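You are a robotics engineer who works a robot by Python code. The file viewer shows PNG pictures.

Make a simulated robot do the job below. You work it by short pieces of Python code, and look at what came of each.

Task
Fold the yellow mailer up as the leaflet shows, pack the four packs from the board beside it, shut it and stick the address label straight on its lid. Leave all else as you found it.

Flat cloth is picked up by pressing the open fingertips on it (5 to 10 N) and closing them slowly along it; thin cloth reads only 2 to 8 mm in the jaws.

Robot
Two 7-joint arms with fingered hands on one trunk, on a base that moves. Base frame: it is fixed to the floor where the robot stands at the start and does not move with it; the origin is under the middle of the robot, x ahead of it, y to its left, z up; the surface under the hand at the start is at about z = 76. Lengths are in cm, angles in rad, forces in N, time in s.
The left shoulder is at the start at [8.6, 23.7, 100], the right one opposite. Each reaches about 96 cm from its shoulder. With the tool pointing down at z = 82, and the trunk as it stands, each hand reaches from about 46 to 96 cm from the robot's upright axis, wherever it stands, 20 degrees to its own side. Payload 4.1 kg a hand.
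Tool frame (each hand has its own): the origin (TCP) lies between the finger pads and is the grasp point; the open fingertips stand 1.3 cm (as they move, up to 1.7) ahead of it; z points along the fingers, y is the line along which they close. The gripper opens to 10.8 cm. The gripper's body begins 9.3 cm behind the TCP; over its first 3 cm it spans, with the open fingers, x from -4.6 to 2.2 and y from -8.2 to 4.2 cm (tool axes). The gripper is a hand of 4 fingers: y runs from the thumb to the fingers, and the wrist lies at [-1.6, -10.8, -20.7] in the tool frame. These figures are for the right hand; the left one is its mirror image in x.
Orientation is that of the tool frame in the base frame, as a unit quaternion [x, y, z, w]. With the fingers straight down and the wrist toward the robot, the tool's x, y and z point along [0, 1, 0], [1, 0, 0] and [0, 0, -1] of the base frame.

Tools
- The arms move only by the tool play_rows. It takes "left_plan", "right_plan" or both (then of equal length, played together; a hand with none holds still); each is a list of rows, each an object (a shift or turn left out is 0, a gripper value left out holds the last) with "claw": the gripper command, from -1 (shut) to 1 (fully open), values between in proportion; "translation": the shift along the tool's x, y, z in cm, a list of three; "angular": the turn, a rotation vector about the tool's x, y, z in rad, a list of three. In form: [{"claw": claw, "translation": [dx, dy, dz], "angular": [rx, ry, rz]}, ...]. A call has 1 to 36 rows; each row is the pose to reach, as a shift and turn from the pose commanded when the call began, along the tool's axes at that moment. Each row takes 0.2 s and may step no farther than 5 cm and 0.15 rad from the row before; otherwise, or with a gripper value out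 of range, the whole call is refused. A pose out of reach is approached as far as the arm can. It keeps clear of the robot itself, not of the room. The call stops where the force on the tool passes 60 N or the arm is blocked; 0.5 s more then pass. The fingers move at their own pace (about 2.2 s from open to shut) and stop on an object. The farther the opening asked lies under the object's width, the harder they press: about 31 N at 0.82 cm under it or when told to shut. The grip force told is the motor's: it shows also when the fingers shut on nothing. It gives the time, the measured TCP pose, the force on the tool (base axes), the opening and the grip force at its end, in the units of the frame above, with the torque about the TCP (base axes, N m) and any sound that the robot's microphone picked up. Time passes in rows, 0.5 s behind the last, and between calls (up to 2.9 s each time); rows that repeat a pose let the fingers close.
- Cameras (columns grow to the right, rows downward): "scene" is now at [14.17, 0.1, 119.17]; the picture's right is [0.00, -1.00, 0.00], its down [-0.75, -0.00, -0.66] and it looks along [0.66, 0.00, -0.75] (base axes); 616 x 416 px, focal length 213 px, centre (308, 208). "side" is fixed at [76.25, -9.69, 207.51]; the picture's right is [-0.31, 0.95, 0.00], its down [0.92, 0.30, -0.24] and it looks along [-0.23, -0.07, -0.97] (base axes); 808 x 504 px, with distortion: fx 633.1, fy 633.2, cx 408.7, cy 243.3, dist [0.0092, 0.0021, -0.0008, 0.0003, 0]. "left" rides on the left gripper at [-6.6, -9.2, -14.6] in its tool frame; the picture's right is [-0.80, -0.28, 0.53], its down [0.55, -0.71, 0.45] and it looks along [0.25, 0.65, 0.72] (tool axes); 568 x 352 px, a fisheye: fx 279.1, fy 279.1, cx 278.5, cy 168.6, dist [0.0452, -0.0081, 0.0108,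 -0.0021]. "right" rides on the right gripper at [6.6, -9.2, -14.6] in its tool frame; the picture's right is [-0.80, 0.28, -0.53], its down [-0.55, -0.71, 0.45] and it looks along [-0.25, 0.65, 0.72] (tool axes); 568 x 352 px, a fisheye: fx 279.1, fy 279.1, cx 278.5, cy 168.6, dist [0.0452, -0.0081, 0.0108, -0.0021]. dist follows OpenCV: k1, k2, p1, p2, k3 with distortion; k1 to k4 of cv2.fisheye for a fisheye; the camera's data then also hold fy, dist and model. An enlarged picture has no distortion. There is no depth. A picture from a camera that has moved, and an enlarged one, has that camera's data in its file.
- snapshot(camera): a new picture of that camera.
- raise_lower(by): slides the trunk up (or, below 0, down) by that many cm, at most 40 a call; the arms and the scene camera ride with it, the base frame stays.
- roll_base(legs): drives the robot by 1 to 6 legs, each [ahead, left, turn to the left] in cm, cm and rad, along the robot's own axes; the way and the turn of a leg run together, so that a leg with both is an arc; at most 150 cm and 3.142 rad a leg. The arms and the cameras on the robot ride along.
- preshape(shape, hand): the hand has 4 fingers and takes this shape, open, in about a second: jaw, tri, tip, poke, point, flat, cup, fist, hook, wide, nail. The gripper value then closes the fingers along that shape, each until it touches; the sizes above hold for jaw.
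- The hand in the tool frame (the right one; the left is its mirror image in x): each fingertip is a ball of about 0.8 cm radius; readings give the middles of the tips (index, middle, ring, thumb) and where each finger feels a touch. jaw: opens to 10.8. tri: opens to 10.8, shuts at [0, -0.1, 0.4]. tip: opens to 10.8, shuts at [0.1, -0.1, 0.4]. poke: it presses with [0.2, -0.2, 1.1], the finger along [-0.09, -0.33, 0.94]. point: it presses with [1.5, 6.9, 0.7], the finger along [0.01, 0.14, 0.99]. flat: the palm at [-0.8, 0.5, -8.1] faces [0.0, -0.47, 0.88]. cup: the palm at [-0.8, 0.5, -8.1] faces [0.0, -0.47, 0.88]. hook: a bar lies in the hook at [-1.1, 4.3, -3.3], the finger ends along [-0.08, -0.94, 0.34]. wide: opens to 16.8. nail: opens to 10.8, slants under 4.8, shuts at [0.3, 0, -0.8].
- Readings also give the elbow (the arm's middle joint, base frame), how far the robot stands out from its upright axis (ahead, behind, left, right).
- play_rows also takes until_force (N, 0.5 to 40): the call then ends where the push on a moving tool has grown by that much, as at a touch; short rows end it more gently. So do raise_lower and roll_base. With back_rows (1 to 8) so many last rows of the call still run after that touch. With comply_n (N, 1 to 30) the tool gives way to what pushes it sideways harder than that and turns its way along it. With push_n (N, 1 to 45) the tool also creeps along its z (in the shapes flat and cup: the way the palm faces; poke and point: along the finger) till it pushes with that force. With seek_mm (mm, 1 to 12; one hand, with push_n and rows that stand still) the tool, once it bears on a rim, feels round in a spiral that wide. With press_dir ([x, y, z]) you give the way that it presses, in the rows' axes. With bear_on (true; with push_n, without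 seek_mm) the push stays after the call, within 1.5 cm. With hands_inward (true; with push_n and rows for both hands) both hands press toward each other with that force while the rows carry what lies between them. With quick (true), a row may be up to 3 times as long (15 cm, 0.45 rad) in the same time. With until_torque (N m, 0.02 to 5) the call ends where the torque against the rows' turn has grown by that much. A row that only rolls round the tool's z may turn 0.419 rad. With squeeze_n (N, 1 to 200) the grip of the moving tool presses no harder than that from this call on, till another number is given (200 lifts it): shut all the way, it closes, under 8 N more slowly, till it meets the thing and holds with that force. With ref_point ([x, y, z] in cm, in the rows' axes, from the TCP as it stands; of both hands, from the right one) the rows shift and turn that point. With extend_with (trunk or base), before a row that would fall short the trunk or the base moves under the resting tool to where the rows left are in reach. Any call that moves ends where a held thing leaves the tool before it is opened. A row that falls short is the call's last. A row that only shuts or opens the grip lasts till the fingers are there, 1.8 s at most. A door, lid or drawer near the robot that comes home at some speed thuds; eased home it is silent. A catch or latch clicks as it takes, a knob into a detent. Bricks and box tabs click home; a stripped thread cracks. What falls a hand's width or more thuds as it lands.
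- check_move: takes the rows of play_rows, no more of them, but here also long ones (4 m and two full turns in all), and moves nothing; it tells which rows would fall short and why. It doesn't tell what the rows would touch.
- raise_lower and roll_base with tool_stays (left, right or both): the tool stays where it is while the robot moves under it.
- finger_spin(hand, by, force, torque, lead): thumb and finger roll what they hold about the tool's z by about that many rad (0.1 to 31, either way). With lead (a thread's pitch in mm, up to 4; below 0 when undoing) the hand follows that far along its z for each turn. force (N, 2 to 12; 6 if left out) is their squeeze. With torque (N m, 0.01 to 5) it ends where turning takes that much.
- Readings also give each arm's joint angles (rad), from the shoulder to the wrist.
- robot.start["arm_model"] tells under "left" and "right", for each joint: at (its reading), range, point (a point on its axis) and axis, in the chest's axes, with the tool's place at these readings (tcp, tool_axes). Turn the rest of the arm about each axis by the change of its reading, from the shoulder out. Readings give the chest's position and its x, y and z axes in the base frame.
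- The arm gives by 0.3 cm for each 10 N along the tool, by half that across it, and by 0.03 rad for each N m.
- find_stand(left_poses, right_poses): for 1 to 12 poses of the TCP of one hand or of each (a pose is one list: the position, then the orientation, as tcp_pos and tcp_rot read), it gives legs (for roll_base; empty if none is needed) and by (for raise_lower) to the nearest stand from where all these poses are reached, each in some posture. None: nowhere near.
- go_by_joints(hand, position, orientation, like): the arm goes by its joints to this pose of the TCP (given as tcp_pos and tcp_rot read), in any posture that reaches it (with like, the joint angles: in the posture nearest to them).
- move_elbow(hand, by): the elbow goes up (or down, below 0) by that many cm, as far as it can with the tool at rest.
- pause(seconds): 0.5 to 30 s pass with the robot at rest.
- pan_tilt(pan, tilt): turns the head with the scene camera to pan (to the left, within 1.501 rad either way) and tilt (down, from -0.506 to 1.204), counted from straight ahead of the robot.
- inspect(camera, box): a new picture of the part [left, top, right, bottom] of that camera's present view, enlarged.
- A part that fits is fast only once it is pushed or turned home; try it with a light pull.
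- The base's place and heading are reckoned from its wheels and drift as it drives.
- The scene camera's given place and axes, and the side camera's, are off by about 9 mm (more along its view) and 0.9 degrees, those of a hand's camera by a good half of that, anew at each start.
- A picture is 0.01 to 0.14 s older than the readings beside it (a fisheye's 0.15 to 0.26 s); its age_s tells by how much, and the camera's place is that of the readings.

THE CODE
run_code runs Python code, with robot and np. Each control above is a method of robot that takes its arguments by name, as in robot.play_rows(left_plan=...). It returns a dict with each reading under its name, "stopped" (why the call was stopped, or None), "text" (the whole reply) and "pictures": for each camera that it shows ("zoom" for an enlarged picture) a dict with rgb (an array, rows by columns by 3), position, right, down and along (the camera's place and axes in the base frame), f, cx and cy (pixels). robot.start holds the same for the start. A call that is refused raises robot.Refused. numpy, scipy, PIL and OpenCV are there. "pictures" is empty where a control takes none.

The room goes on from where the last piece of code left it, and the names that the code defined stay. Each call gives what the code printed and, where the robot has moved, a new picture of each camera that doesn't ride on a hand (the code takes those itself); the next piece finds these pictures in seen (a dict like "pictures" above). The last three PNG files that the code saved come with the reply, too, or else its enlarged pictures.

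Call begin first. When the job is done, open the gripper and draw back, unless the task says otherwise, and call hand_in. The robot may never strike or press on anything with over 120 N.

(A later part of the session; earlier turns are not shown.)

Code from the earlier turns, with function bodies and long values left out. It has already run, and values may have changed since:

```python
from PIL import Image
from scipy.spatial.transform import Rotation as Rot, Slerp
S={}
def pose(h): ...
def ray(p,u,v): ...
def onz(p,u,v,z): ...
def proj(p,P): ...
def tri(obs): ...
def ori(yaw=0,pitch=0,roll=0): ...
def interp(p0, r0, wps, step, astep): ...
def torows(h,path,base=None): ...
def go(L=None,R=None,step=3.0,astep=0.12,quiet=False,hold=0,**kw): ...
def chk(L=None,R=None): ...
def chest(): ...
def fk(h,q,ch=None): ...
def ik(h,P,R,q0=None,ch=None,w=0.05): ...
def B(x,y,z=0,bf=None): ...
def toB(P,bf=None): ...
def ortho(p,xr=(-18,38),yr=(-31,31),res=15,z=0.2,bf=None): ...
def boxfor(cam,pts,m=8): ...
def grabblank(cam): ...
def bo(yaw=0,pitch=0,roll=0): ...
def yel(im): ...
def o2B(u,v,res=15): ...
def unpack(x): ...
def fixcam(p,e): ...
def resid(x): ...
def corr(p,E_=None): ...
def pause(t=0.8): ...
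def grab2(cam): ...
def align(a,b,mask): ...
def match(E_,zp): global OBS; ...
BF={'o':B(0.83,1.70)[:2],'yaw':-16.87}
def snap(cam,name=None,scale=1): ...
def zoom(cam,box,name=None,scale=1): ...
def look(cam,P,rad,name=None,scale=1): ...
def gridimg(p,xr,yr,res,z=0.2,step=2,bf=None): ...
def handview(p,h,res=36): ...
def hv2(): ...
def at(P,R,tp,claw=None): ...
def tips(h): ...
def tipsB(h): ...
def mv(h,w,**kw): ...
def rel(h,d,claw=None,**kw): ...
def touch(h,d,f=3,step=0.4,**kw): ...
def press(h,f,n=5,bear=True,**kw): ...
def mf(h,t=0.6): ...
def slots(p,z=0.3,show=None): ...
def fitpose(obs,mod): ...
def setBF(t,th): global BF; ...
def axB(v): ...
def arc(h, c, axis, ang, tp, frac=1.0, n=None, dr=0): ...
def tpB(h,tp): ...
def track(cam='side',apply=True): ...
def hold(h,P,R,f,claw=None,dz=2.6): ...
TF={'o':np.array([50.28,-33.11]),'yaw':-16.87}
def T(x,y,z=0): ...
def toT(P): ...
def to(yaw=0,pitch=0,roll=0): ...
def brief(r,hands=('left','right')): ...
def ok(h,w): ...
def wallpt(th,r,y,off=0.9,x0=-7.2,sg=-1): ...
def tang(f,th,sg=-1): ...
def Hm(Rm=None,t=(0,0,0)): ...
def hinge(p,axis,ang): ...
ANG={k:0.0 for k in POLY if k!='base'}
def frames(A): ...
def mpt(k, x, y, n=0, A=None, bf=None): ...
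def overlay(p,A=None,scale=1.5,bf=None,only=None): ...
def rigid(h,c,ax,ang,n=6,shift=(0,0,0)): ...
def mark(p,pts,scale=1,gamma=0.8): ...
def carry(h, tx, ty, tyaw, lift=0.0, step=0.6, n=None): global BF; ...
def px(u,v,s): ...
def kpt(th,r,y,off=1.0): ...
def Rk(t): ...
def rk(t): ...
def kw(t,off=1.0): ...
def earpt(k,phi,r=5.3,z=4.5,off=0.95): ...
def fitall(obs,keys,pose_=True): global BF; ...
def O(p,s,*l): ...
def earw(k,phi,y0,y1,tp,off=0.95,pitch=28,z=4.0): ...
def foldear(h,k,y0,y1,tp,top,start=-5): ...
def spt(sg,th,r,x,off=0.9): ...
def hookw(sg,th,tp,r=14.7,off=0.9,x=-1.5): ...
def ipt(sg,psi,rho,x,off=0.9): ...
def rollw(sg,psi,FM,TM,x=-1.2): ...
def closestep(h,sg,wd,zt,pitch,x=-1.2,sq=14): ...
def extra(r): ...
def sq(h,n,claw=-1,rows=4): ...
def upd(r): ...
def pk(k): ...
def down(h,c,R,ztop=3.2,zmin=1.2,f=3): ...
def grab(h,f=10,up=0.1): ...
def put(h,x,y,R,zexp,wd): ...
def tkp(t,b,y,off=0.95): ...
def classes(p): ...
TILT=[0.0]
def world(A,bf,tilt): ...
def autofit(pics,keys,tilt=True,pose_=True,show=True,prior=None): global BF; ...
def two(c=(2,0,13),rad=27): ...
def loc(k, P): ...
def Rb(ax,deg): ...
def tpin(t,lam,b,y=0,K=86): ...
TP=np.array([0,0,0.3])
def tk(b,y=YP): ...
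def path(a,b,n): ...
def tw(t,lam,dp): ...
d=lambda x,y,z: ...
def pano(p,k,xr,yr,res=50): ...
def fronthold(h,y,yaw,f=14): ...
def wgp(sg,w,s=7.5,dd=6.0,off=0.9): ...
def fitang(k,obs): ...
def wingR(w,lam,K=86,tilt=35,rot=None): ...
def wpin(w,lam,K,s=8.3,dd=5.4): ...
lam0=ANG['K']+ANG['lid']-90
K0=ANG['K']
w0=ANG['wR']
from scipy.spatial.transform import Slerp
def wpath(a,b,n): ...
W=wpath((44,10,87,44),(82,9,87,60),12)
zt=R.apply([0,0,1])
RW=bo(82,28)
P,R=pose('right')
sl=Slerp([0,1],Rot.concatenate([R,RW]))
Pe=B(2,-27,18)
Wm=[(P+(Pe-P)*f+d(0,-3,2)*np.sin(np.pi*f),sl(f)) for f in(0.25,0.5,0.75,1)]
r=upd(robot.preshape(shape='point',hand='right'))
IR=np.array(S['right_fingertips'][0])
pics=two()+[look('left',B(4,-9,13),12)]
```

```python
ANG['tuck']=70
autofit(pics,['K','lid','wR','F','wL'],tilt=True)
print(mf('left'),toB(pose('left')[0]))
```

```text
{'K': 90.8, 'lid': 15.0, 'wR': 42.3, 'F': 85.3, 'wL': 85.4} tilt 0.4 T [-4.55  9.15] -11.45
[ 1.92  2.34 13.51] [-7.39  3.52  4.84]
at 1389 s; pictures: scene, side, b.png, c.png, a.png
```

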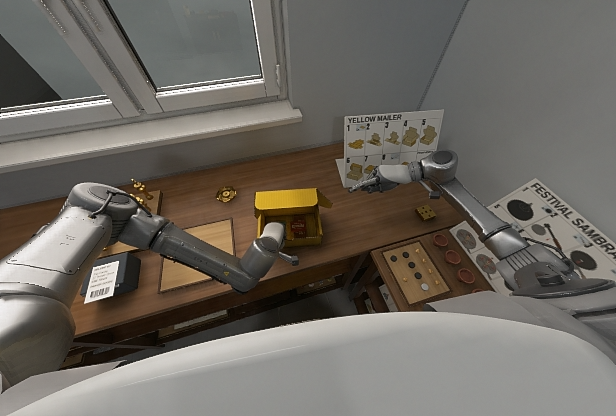

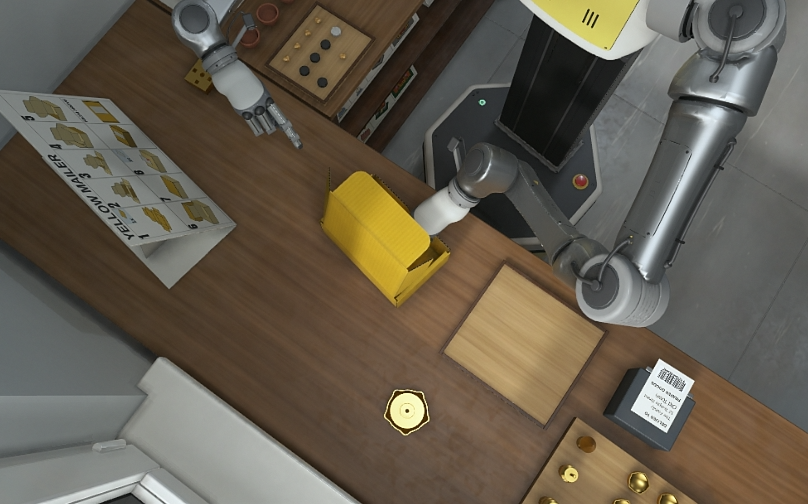

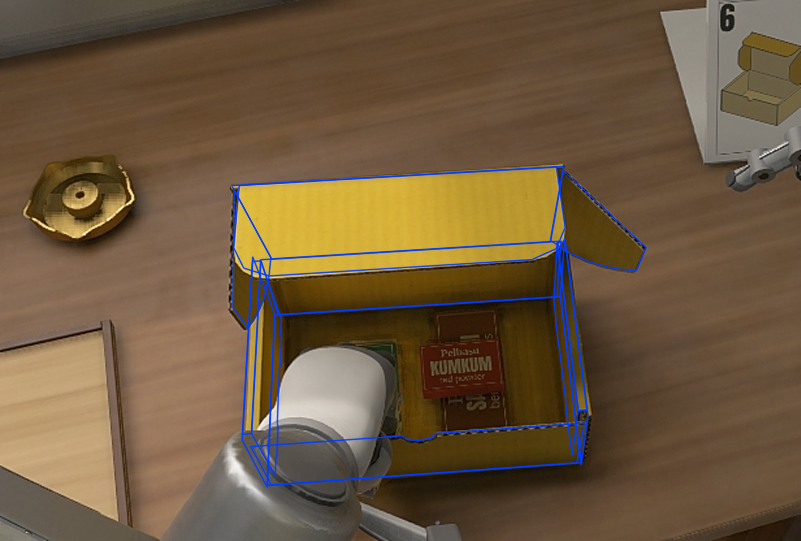

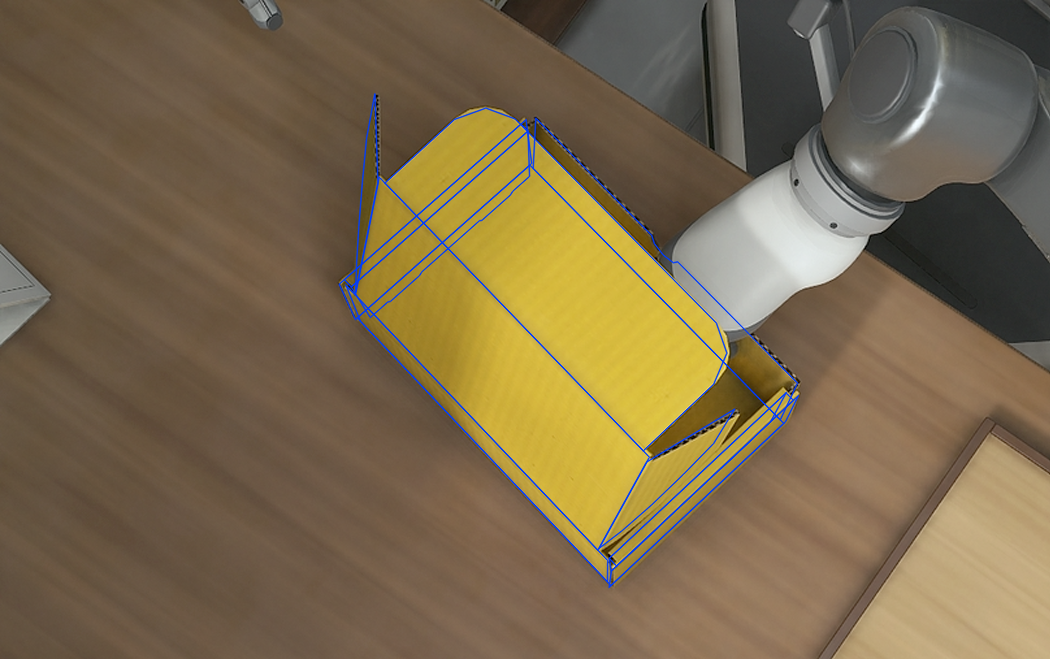

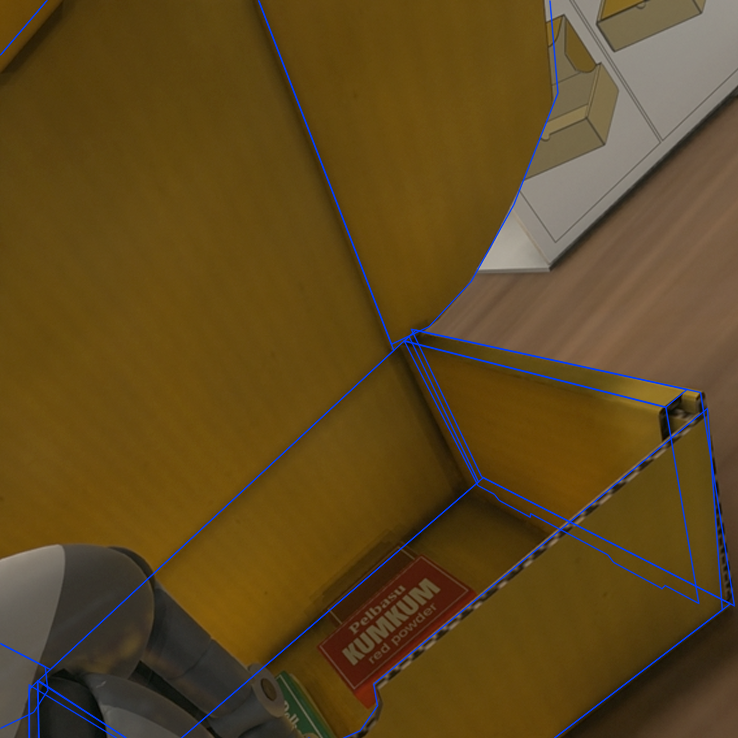

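```python
TILT[0]=0; RW=bo(82,28); lid_now=ANG['lid']
W=[at(wgp(-1,40,dd=6.3,off=3),RW,IR),at(wgp(-1,42,dd=6.3,off=1.0),RW,IR)]
W2=[]
for w in np.linspace(47,82,8):
    ANG['lid']=np.interp(w,[42,80],[lid_now,9]); W2.append(at(wgp(-1,w,dd=6.2,off=1.0),RW,IR))
if ok('right',W+W2[::3]):
    mv('right',W,step=0.6,astep=0.05)
    mv('right',W2,step=0.3,until_force=6)
    print(mf('right'),mf('left'),S['right_touch'])
    ANG['wR']=78
    pics=two()+[look('left',B(4,-9,13),12)]; autofit(pics,['K','lid','wR'],tilt=False)
    print(loc('wR',tips('right')[0]))
```

```text
t=1392.8 stopped=None
 right B[  2.41 -21.82  11.09] F [ 0.7 -0.3  0.7] w 10.37 g 0.0 el [ -2. -51. 103.]
t=1396.7 stopped=None
 right B[  0.5  -18.1   11.38] F [-1.  -1.1 -0.9] w 10.37 g 0.0 el [ -3. -50. 103.] touch [[1.94, 7.32, 0.55], None, None, None]
[ 0.14 -0.81 -0.39] [ 0.67  1.73 13.43] [[2.08, 7.43, 0.63], None, None, None]
{'K': 92.1, 'lid': 11.9, 'wR': 83.9} tilt 0 T [-4.62  9.11] -11.35
[ 23.15 -15.68  -1.03]
at 1398 s; pictures: scene, side, b.png, c.png, a.png
```

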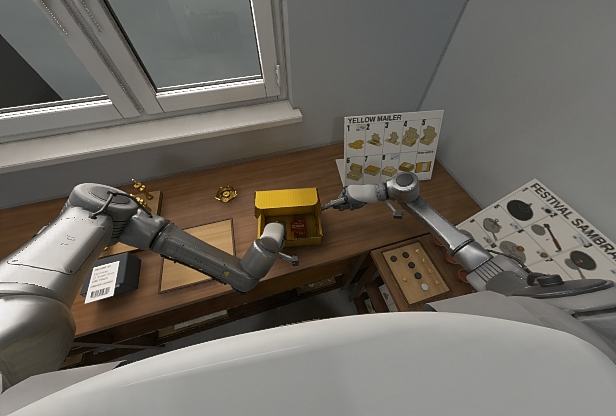

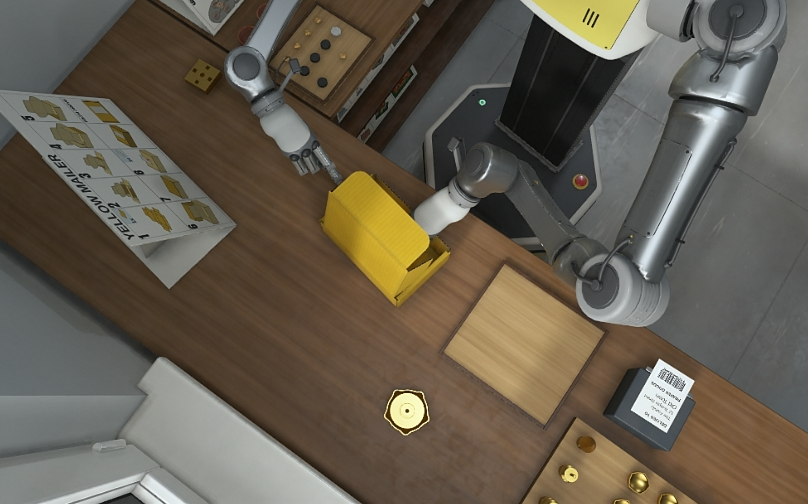

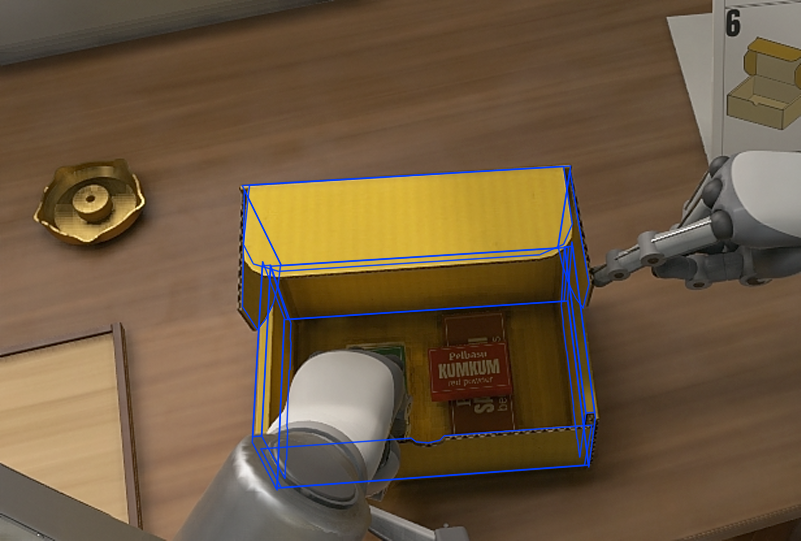

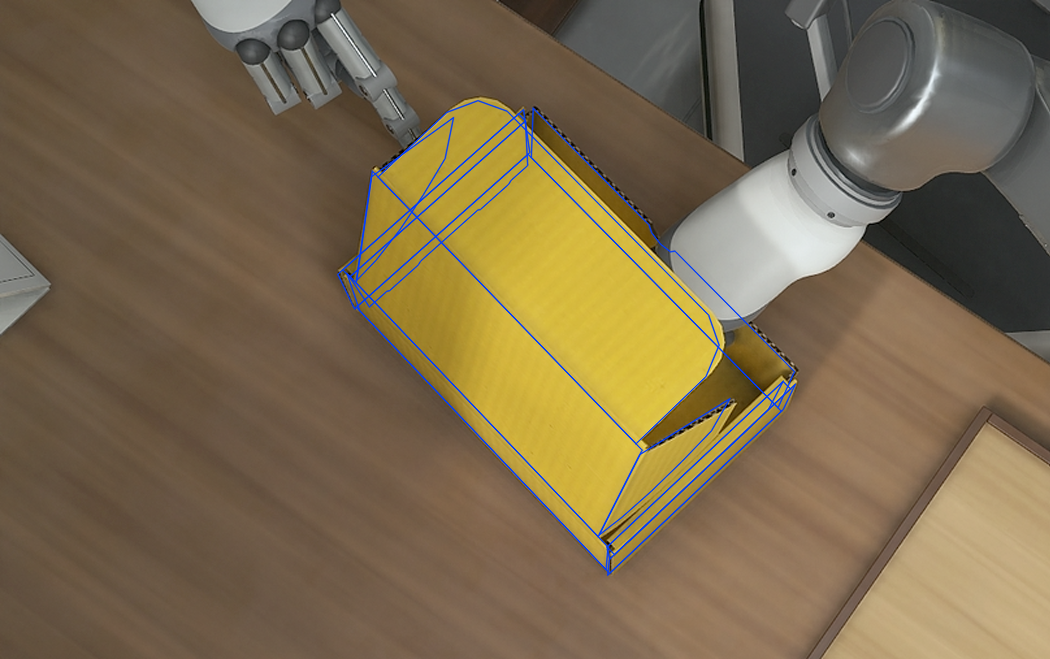

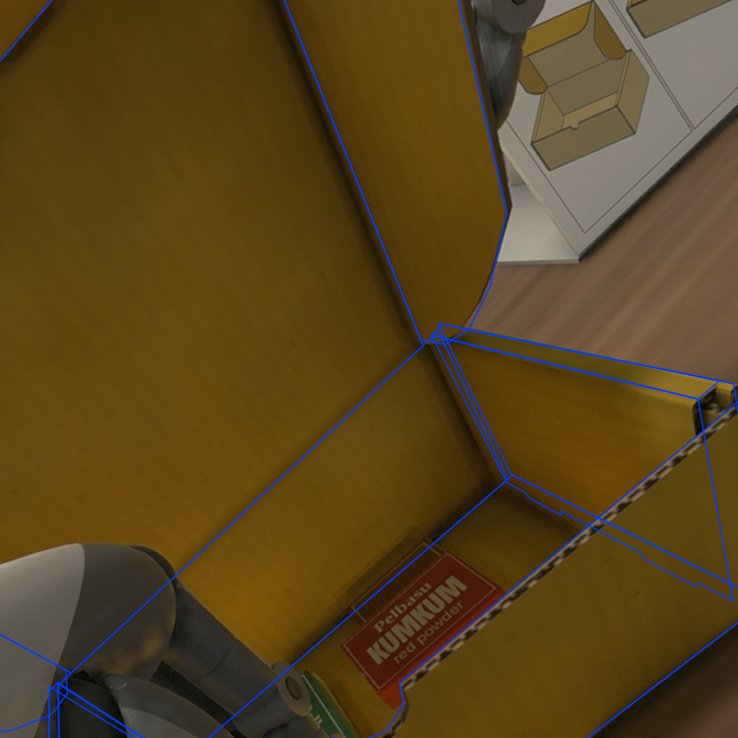

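```python
lw=loc('wR',tips('right')[0])
W2=[at(wgp(-1,w,s=lw[0]-15.05,dd=5.5,off=1.0),RW,IR) for w in np.linspace(87,115,8)]
mv('right',W2,step=0.3,until_force=6)
print(mf('right'),mf('left'),S['right_touch'])
ANG['wR']=114
pl=look('left',B(4,-9,13),12); Image.fromarray(overlay(pl,scale=1.3,only=['wR','lid'])).save('d.png')
P,R=pose('right')
mv('right',[(P+d(0,-3,0),R),(P+d(0,-8,2),R)],step=0.5)
pause(0.8)
ANG['wR']=84
pics=two()+[look('left',B(4,-9,13),12)]; autofit(pics,['K','lid','wR','wL'],tilt=False)
```

```text
t=1401.6 stopped=None
 right B[  0.38 -14.99  11.31] F [-0.6 -1.1  1.4] w 10.38 g 0.1 el [ -2. -49. 102.] touch [[1.26, 7.5, 0.67], None, None, None]
[-0.3  -1.56 -0.18] [ 1.52  1.25 13.  ] [[1.08, 7.71, 0.5], None, None, None]
t=1407.1 stopped=None
 right B[  0.32 -22.92  13.47] F [-0.2  0.3 -1. ] w 10.38 g 0.1 el [ -4. -52. 104.]
{'K': 91.9, 'lid': 10.5, 'wR': 81.9, 'wL': 85.6} tilt 0 T [-4.59  9.13] -11.27
at 1408 s; pictures: scene, side, b.png, c.png, a.png
```

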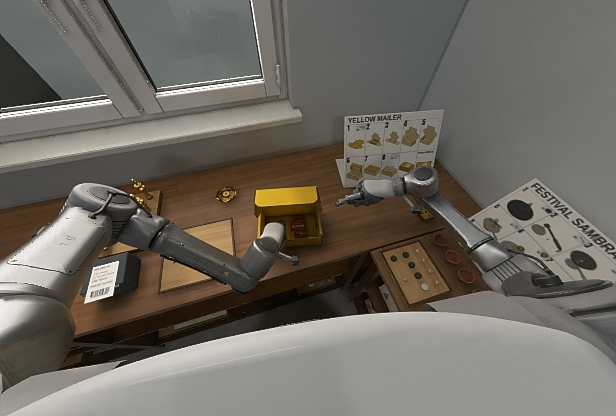

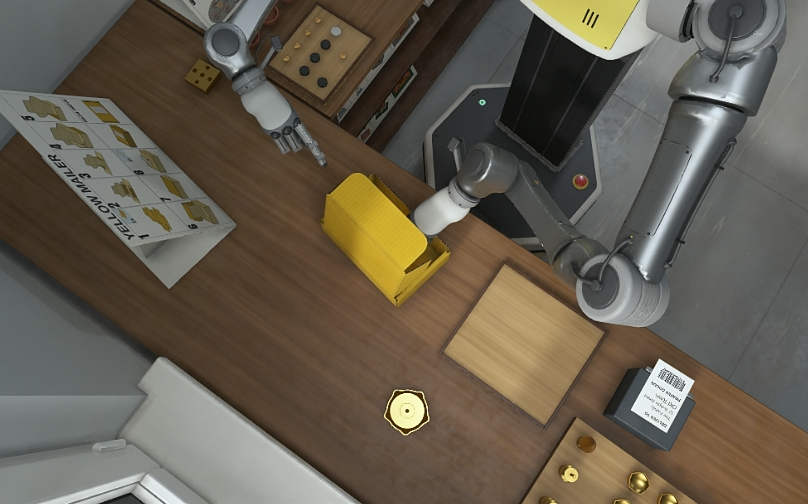

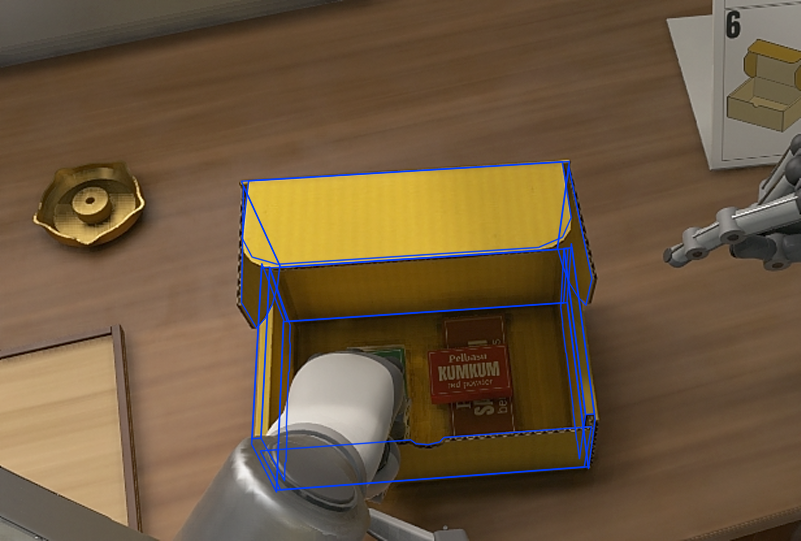

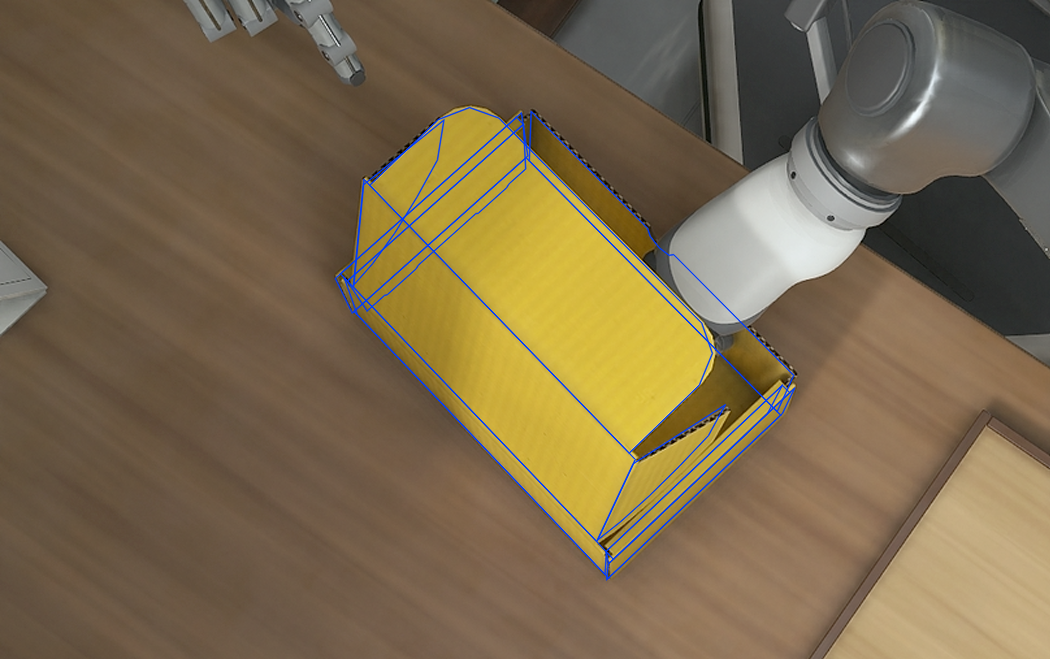

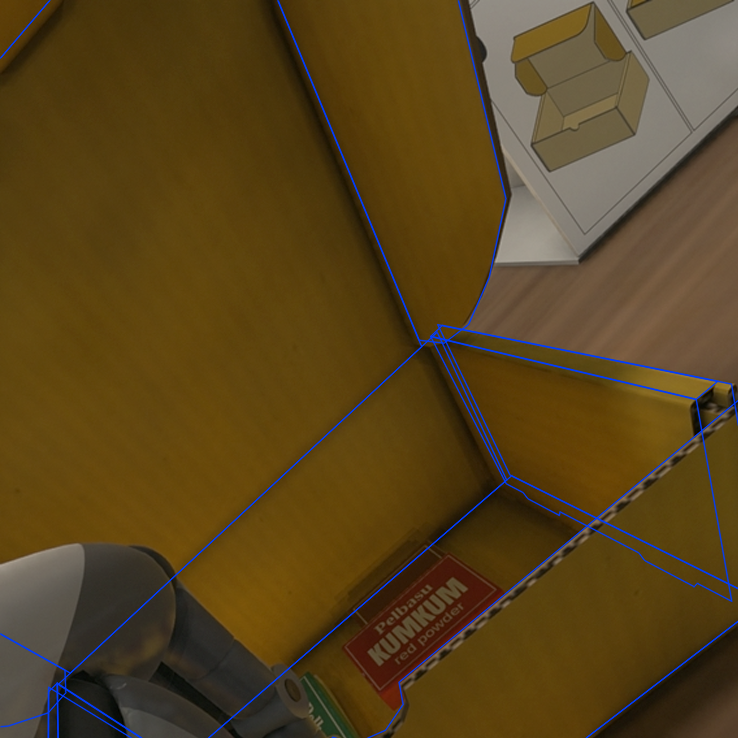

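```python
r=upd(robot.play_rows(left_plan=[{'claw':2.8/5.4-1}]*4)); print(mf('left'))
P,R=pose('left')
mv('left',[(P+d(-0.4,0,5.5),R),(P+d(-5,2,7.5),R)],step=0.7)
W=[(B(-12,18,16),bo(-40,10)),(B(-4,28,20),bo(-75,10))]
if ok('left',W): mv('left',W,step=1.2,astep=0.07)
r=upd(robot.preshape(shape='point',hand='left'))
pause(0.6); IL=np.array(S['left_fingertips'][0]); print(IL)
pics=two(); autofit(pics,['K','lid','F','wL','wR'],tilt=False)
RSTOP=Rb((0,1,0),3)*bo(-92,12)
WL=[at(B(10.5,20,16),RSTOP,IL),at(B(10.5,10,9),RSTOP,IL),at(B(10,1,6.6),RSTOP,IL)]
print(ok('left',WL))
```

```text
[-0.43 -0.31 -0.26]
t=1414.1 stopped=None
 left B[-12.49   5.67  11.48] F [-0.4  0.1 -0.6] w 2.64 g 0.1 el [ 53.  19. 118.]
t=1419.8 stopped=None
 left B[-3.97 27.8  20.08] F [ 0.9 -0.8  0.1] w 2.64 g 0.0 el [ 47.  43. 129.]
[-1.49  6.89  0.02]
{'K': 91.1, 'lid': 11.2, 'F': 85.9, 'wL': 85.3, 'wR': 82.3} tilt 0 T [-4.7   9.15] -10.66
True
at 1422 s; pictures: scene, side, b.png, c.png
```

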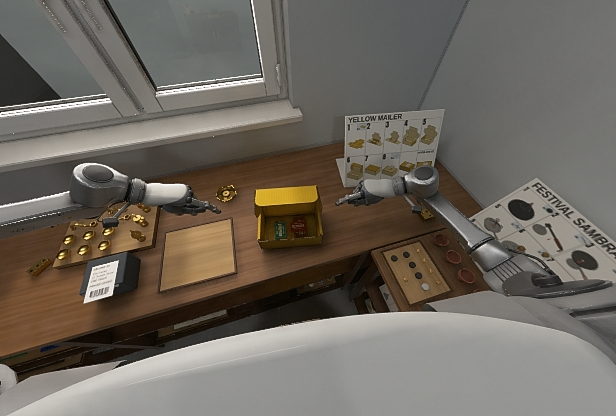

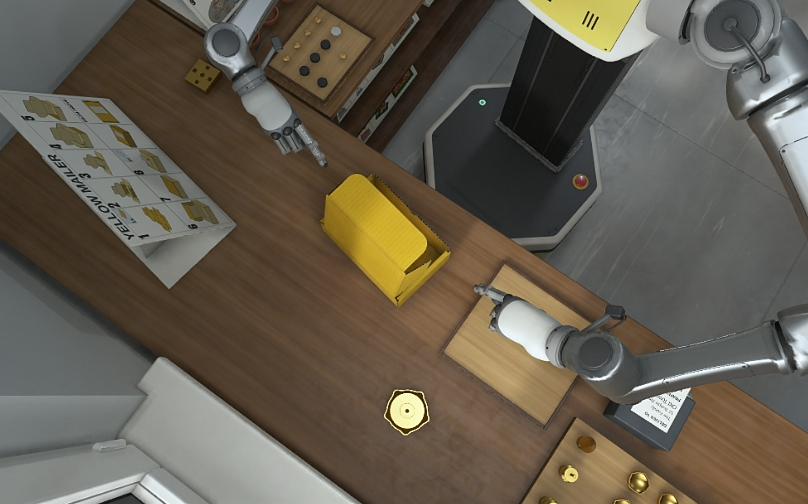

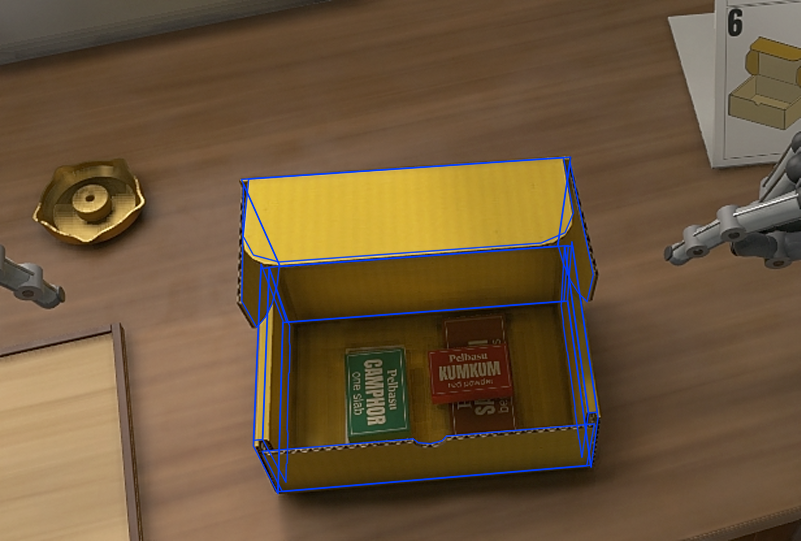

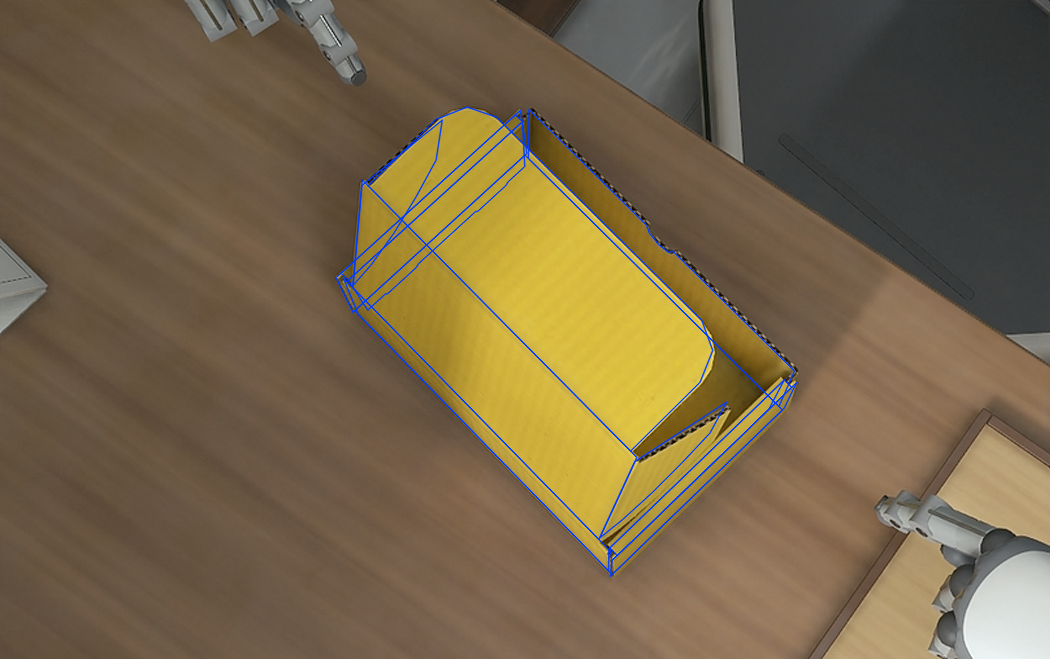

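```python
mv('left',WL,step=1.0,astep=0.06)
mv('left',at(B(8.15,1,6.6),RSTOP,IL),step=0.3,until_force=3)
W=[(B(-6,-20,16),bo(75,5))]
mv('right',W,step=1.0,astep=0.07)
r=upd(robot.preshape(shape='jaw',hand='right'))
mv('right',[(B(-13,-9,13),bo(50,0),4.4/5.4-1)],step=1.0,astep=0.07,squeeze_n=200)
pause(0.6); print(tipsB('left')[0],S['left_touch'],S['right_fingertips'])
pr=look('right',B(0,10.7,2),9,'a.png',1.3)
p2=look('scene',B(0,-10.7,2),8,'b.png',1.3)
```

```text
t=1431.4 stopped=None
 left B[11.65  7.63  5.11] F [ 0.7  0.1 -0.4] w 10.34 g 0.0 el [ 50.  12. 113.]
t=1433.1 stopped=None
 left B[9.6  7.51 5.2 ] F [-0.7 -0.4 -1.1] w 10.34 g 0.0 el [ 51.  15. 113.]
t=1435.6 stopped=None
 right B[ -5.94 -19.99  15.84] F [ 0.6 -0.6  1. ] w 10.38 g 0.0 el [ -6. -57. 110.]
t=1439.9 stopped=None
 right B[-12.99  -9.01  13.01] F [-0.2  0.7  0.6] w 4.38 g 0.0 el [ -5. -43.  98.]
[8.22 1.01 6.67] None [[0.83, 3.02, 0.4], [-1.02, 2.92, 0.55], [-2.81, 3.01, 0.07], [-0.23, -3.05, 0.31]]
at 1441 s; pictures: scene, side, a.png, b.png
```

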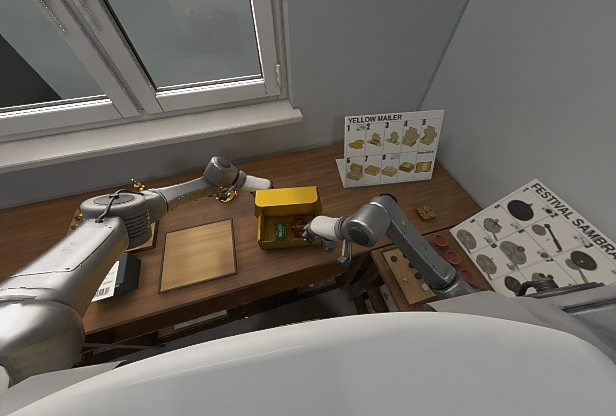

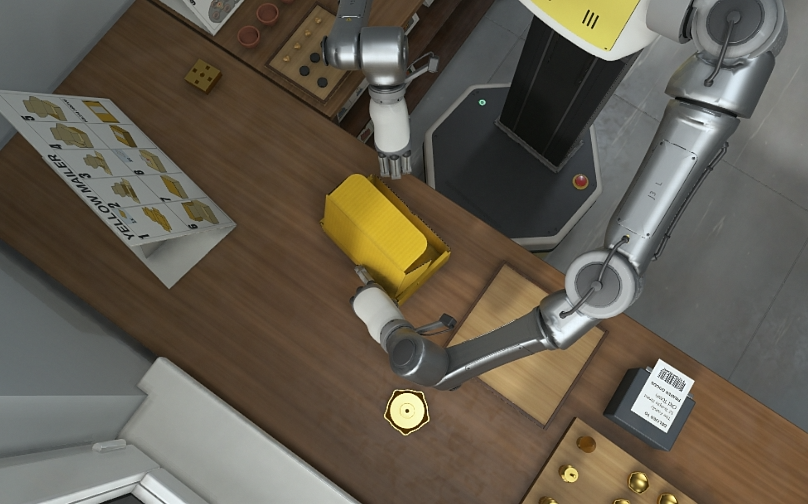

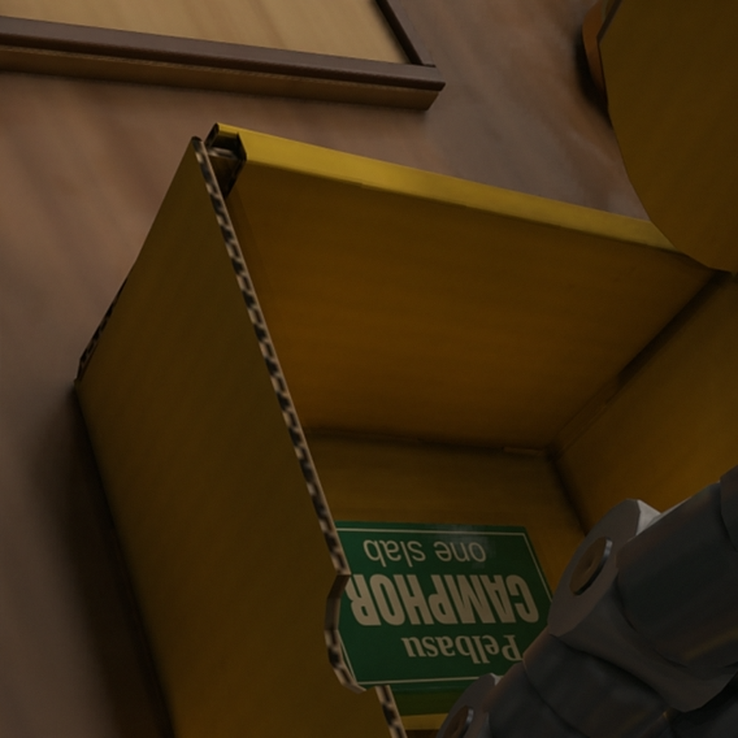

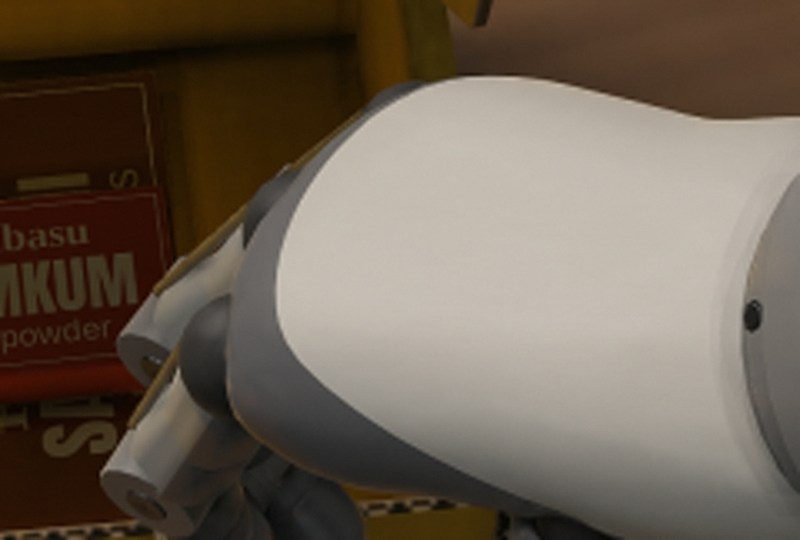

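```python
FMv=np.array([0,2.97,0.48]); TMv=np.array([0,-3.05,0.31]); DV=np.linalg.norm(FMv-TMv); YV=1.0
def vpose(lam,t,u,K=91,nu=20,off=0.92,gap=0.0,verbose=False):
    A=dict(ANG); A.update(K=K,lid=lam+90-K,tuck=t)
    fold=toB(mpt('lid',29.05,YV,0,A))
    if u<=0:
        n=np.radians(np.interp(u,[-1,0],[nu,90-lam])); Cf=fold+off*np.array([np.sin(n),0,np.cos(n)])
    else: Cf=toB(mpt('lid',29.05-u,YV,-off,A))
    bs=np.linspace(0.5,8,151); p0=toB(mpt('tuck',29.05,YV,-off-gap,A)); e=toB(mpt('tuck',30.05,YV,-off-gap,A))-p0
    j=np.argmin(np.abs(np.linalg.norm(p0+bs[:,None]*e-Cf,axis=1)-DV)); Ct=p0+bs[j]*e
    v=Cf-Ct; p=np.degrees(np.arctan2(v[2],v[0])+np.arctan2(FMv[2]-TMv[2],FMv[1]-TMv[1]))
    if verbose: print(lam,t,u,'pitch %.1f b %.2f'%(p,bs[j]),'Cf',Cf[[0,2]],'Ct',Ct[[0,2]],'tip',toB(mpt('tuck',36.3,YV,0,A))[[0,2]])
    return at(B(*Cf),bo(0,p),FMv)
lam0=ANG['K']+ANG['lid']-90
keys=[(lam0,70,-1),(30,70,-1),(45,70,-1),(50,74,-0.5),(52,85,0.6),(54,104,2.6),(60,104,2.6),(66,102,2.6)]
W=[vpose(*k,verbose=True) for k in keys]
w0=W[0]; W0=[(B(-10,-4,28),bo(20,5)),(w0[0]+[0,0,4],w0[1])]
print(ok('right',W0+W))
```

```text
12.230686229355399 70 -1 pitch -6.3 b 5.85 Cf [ 4.41 22.6 ] Ct [-1.57 23.43] tip [-3.09 22.71]
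30 70 -1 pitch 10.4 b 5.55 Cf [ 0.38 21.04] Ct [-5.56 20.12] tip [-7.08 18.91]
45 70 -1 pitch 24.0 b 5.35 Cf [-2.52 18.81] Ct [-8.07 16.52] tip [-9.41 14.88]
50 74 -0.5 pitch 30.7 b 5.15 Cf [-3.2  17.84] Ct [-8.45 14.93] tip [-9.67 12.99]
52 85 0.6 pitch 34.9 b 4.90 Cf [-2.93 17.02] Ct [-7.98 13.71] tip [-8.91 11.37]
54 104 2.6 pitch 32.0 b 4.50 Cf [-1.62 15.49] Ct [-6.8  12.45] tip [-6.98  9.56]
60 104 2.6 pitch 38.0 b 4.50 Cf [-2.35 14.55] Ct [-7.19 10.98] tip [-7.06  8.08]
66 102 2.6 pitch 42.4 b 4.45 Cf [-2.98 13.53] Ct [-7.55  9.58] tip [-7.23  6.65]
right hand would fall short: row 1, 2, 3, 4, 5, 6, 7, 8, 9, 10 (row 1: joint 5, 7 at its end (1 is at the shoulder); short by 6.7 cm and 0.227 rad; another posture of the arm reaches the last pose; with extend_with the robot looks for a place from which the rows are in reach)
False
at 1441 s; pictures: scene, side
```

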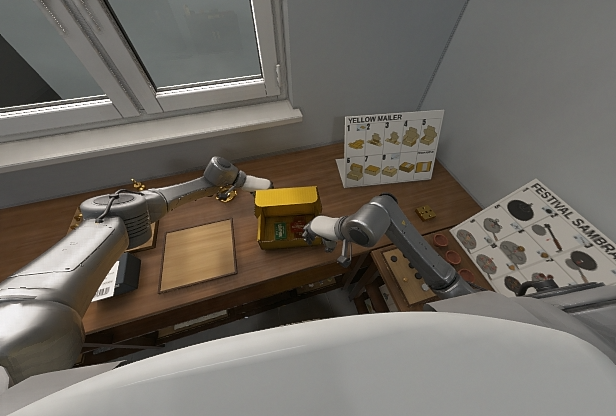

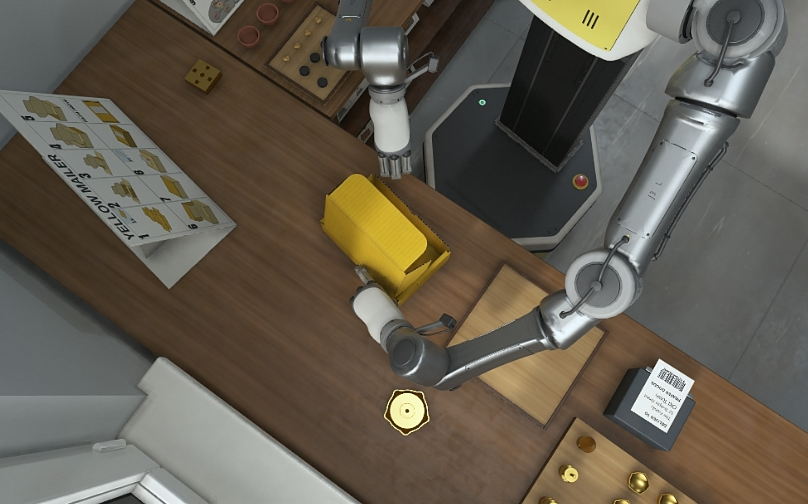

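```python
import inspect as _I
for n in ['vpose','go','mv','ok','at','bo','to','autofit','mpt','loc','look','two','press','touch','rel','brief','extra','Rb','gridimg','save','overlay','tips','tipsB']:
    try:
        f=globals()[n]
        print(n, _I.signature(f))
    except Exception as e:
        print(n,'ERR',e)
print(ANG, BF, TF)
print(FMv,TMv,YV)
brief()
```

```text
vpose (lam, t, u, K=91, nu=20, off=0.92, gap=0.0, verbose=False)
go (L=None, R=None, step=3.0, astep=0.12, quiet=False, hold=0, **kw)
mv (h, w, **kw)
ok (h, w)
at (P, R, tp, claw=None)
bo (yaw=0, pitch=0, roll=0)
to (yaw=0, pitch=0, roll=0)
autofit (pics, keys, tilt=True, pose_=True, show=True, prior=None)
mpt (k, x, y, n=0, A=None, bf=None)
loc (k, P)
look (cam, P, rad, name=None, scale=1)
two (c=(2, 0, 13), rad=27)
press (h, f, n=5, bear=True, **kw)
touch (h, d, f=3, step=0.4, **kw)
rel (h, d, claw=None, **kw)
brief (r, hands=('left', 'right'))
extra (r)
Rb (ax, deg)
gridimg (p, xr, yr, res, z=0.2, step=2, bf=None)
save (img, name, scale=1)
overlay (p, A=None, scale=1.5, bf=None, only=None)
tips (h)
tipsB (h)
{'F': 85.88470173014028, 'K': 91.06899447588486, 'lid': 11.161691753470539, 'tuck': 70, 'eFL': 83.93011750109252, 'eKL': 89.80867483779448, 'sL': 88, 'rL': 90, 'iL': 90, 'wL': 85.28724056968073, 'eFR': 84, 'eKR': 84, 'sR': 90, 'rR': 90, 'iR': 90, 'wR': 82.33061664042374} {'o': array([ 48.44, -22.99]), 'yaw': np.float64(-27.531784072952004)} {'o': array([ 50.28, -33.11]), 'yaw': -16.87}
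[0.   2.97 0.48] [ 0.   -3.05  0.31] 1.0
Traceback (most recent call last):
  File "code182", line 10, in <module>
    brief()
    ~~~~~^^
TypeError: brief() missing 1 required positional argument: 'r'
at 1441 s; pictures: none, as the robot has not moved
```

```python
r=robot.pause(seconds=0.5); upd(r); print(r['text'])
for k in [(12,70,-1),(30,70,-1),(45,70,-1),(50,74,-0.5),(52,85,0.6),(54,104,2.6),(60,104,2.6),(66,102,2.6)]:
    w=vpose(*k,verbose=True)
    print(k,toB(w[0]).round(2),np.round(w[1],3) if not hasattr(w[1],'as_quat') else w[1].as_matrix().round(2), w[2:] )
two()
```

```text
clock: 1441.0
left_tcp_pos: [60.76, -20.74, 81.13]
left_tcp_rot: [0.961, -0.252, -0.053, 0.098]
left_force: [0.0, 0.1, -0.7]
left_mean force: [-0.07, 0.06, 0.09]
left_wrist_torque: [0.01, -0.01, -0.05]
left_width: 10.34
left_grip_force: 0.1
left_shape: point
left_fingertips: [[-1.49, 6.89, 0.02], [1.07, -0.71, -6.04], [2.68, -1.02, -6.78], [-1.09, 3.3, -2.94]]
left_joint angles: [0.984, 0.478, -1.508, 0.731, -0.581, 0.969, 1.306]
left_elbow: [50.67, 14.54, 113.63]
right_tcp_pos: [32.78, -24.93, 89.0]
right_tcp_rot: [0.557, 0.83, -0.001, 0.0]
right_force: [-0.1, 0.2, -0.3]
right_mean force: [0.41, 0.0, -0.07]
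right_wrist_torque: [0.01, 0.03, 0.0]
right_width: 4.38
right_grip_force: 0.1
right_shape: jaw
right_fingertips: [[0.83, 3.02, 0.4], [-1.02, 2.92, 0.55], [-2.81, 3.01, 0.07], [-0.23, -3.05, 0.31]]
right_joint angles: [0.047, 0.506, -0.367, 2.227, -2.515, 1.372, 3.012]
right_elbow: [-5.49, -42.77, 97.59]
trunk travel left (down, up): [-82.2, 11.8]
robot x, y, heading: [-0.28, -0.3, -0.408]
stands out: [72.9, 28.9, 40.7, 49.2]
chest position: [0.53, -0.21, 131.64]
chest axes: [[0.9182, -0.3962, -0.0036], [0.3962, 0.9182, 0.0002], [0.0032, -0.0016, 1.0]]
head pan, tilt: [-0.15, 0.977]
12 70 -1 pitch -6.6 b 5.85 Cf [ 4.47 22.61] Ct [-1.51 23.47] tip [-3.03 22.75]
(12, 70, -1) [ 1.57  1.   23.42] [[ 0.46  0.88 -0.1 ]
 [ 0.89 -0.46  0.05]
 [ 0.   -0.11 -0.99]] (None,)
30 70 -1 pitch 10.4 b 5.55 Cf [ 0.38 21.04] Ct [-5.56 20.12] tip [-7.08 18.91]
(30, 70, -1) [-2.63  1.   20.97] [[ 0.46  0.87  0.16]
 [ 0.89 -0.45 -0.08]
 [-0.    0.18 -0.98]] (None,)
45 70 -1 pitch 24.0 b 5.35 Cf [-2.52 18.81] Ct [-8.07 16.52] tip [-9.41 14.88]
(45, 70, -1) [-5.43  1.   18.04] [[ 0.46  0.81  0.36]
 [ 0.89 -0.42 -0.19]
 [-0.    0.41 -0.91]] (None,)
50 74 -0.5 pitch 30.7 b 5.15 Cf [-3.2  17.84] Ct [-8.45 14.93] tip [-9.67 12.99]
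(50, 74, -0.5) [-6.    1.   16.74] [[ 0.46  0.76  0.45]
 [ 0.89 -0.4  -0.24]
 [-0.    0.51 -0.86]] (None,)
52 85 0.6 pitch 34.9 b 4.90 Cf [-2.93 17.02] Ct [-7.98 13.71] tip [-8.91 11.37]
(52, 85, 0.6) [-5.64  1.   15.72] [[ 0.46  0.73  0.51]
 [ 0.89 -0.38 -0.26]
 [ 0.    0.57 -0.82]] (None,)
54 104 2.6 pitch 32.0 b 4.50 Cf [-1.62 15.49] Ct [-6.8  12.45] tip [-6.98  9.56]
(54, 104, 2.6) [-4.39  1.   14.33] [[ 0.46  0.75  0.47]
 [ 0.89 -0.39 -0.25]
 [ 0.    0.53 -0.85]] (None,)
60 104 2.6 pitch 38.0 b 4.50 Cf [-2.35 14.55] Ct [-7.19 10.98] tip [-7.06  8.08]
(60, 104, 2.6) [-4.98  1.   13.09] [[ 0.46  0.7   0.55]
 [ 0.89 -0.36 -0.28]
 [-0.    0.62 -0.79]] (None,)
66 102 2.6 pitch 42.4 b 4.45 Cf [-2.98 13.53] Ct [-7.55  9.58] tip [-7.23  6.65]
(66, 102, 2.6) [-5.49  1.   11.88] [[ 0.46  0.65  0.6 ]
 [ 0.89 -0.34 -0.31]
 [ 0.    0.67 -0.74]] (None,)
at 1441 s; pictures: scene, side, 1795_zoom.png, 1797_zoom.png
```

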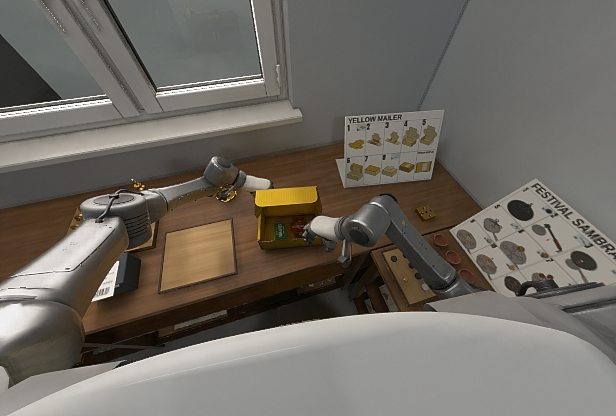

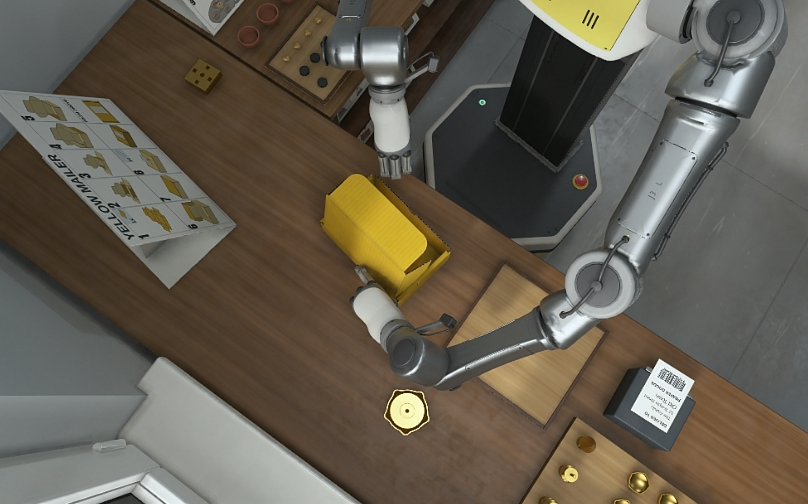

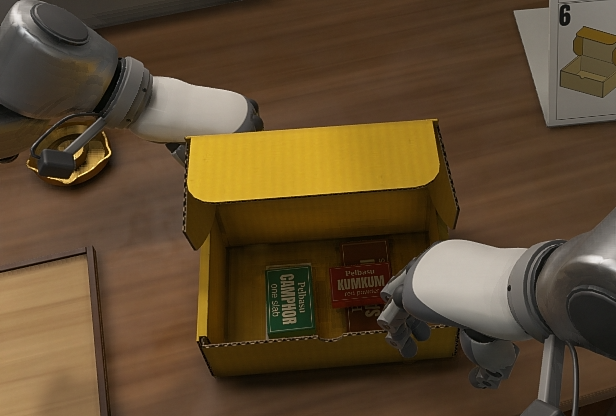

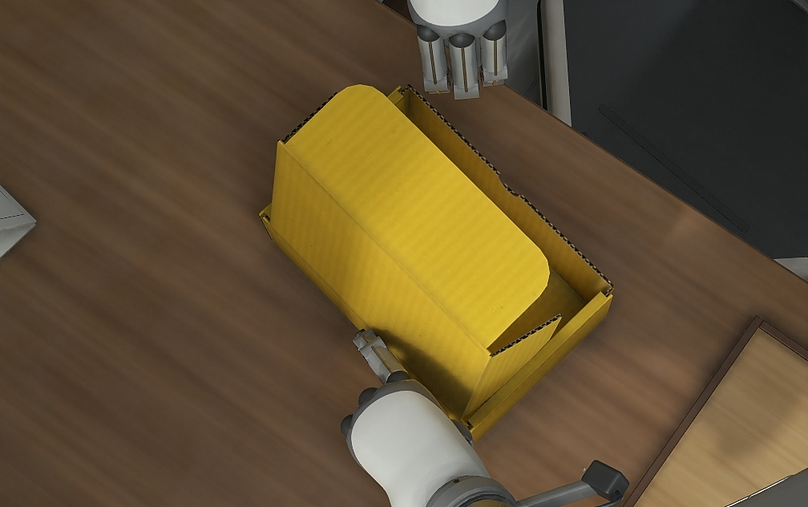

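```python
for w in [[(B(-13,-9,22),bo(50,0))],[(B(-13,-9,30),bo(50,0))],[(B(-13,-9,22),bo(50,0)),(B(-10,-12,30),bo(70,10))],[(B(-13,-9,22),bo(50,0)),(B(-10,-12,30),bo(85,10))]]:
    print(ok('right',w))
```

```text
True
right hand would fall short: row 1 (row 1: joint 6, 7 at its end (1 is at the shoulder); short by 1.7 cm and 0.0 rad; another posture of the arm reaches the last pose; with extend_with the robot looks for a place from which the rows are in reach)
False
True
True
at 1441 s; pictures: scene, side
```

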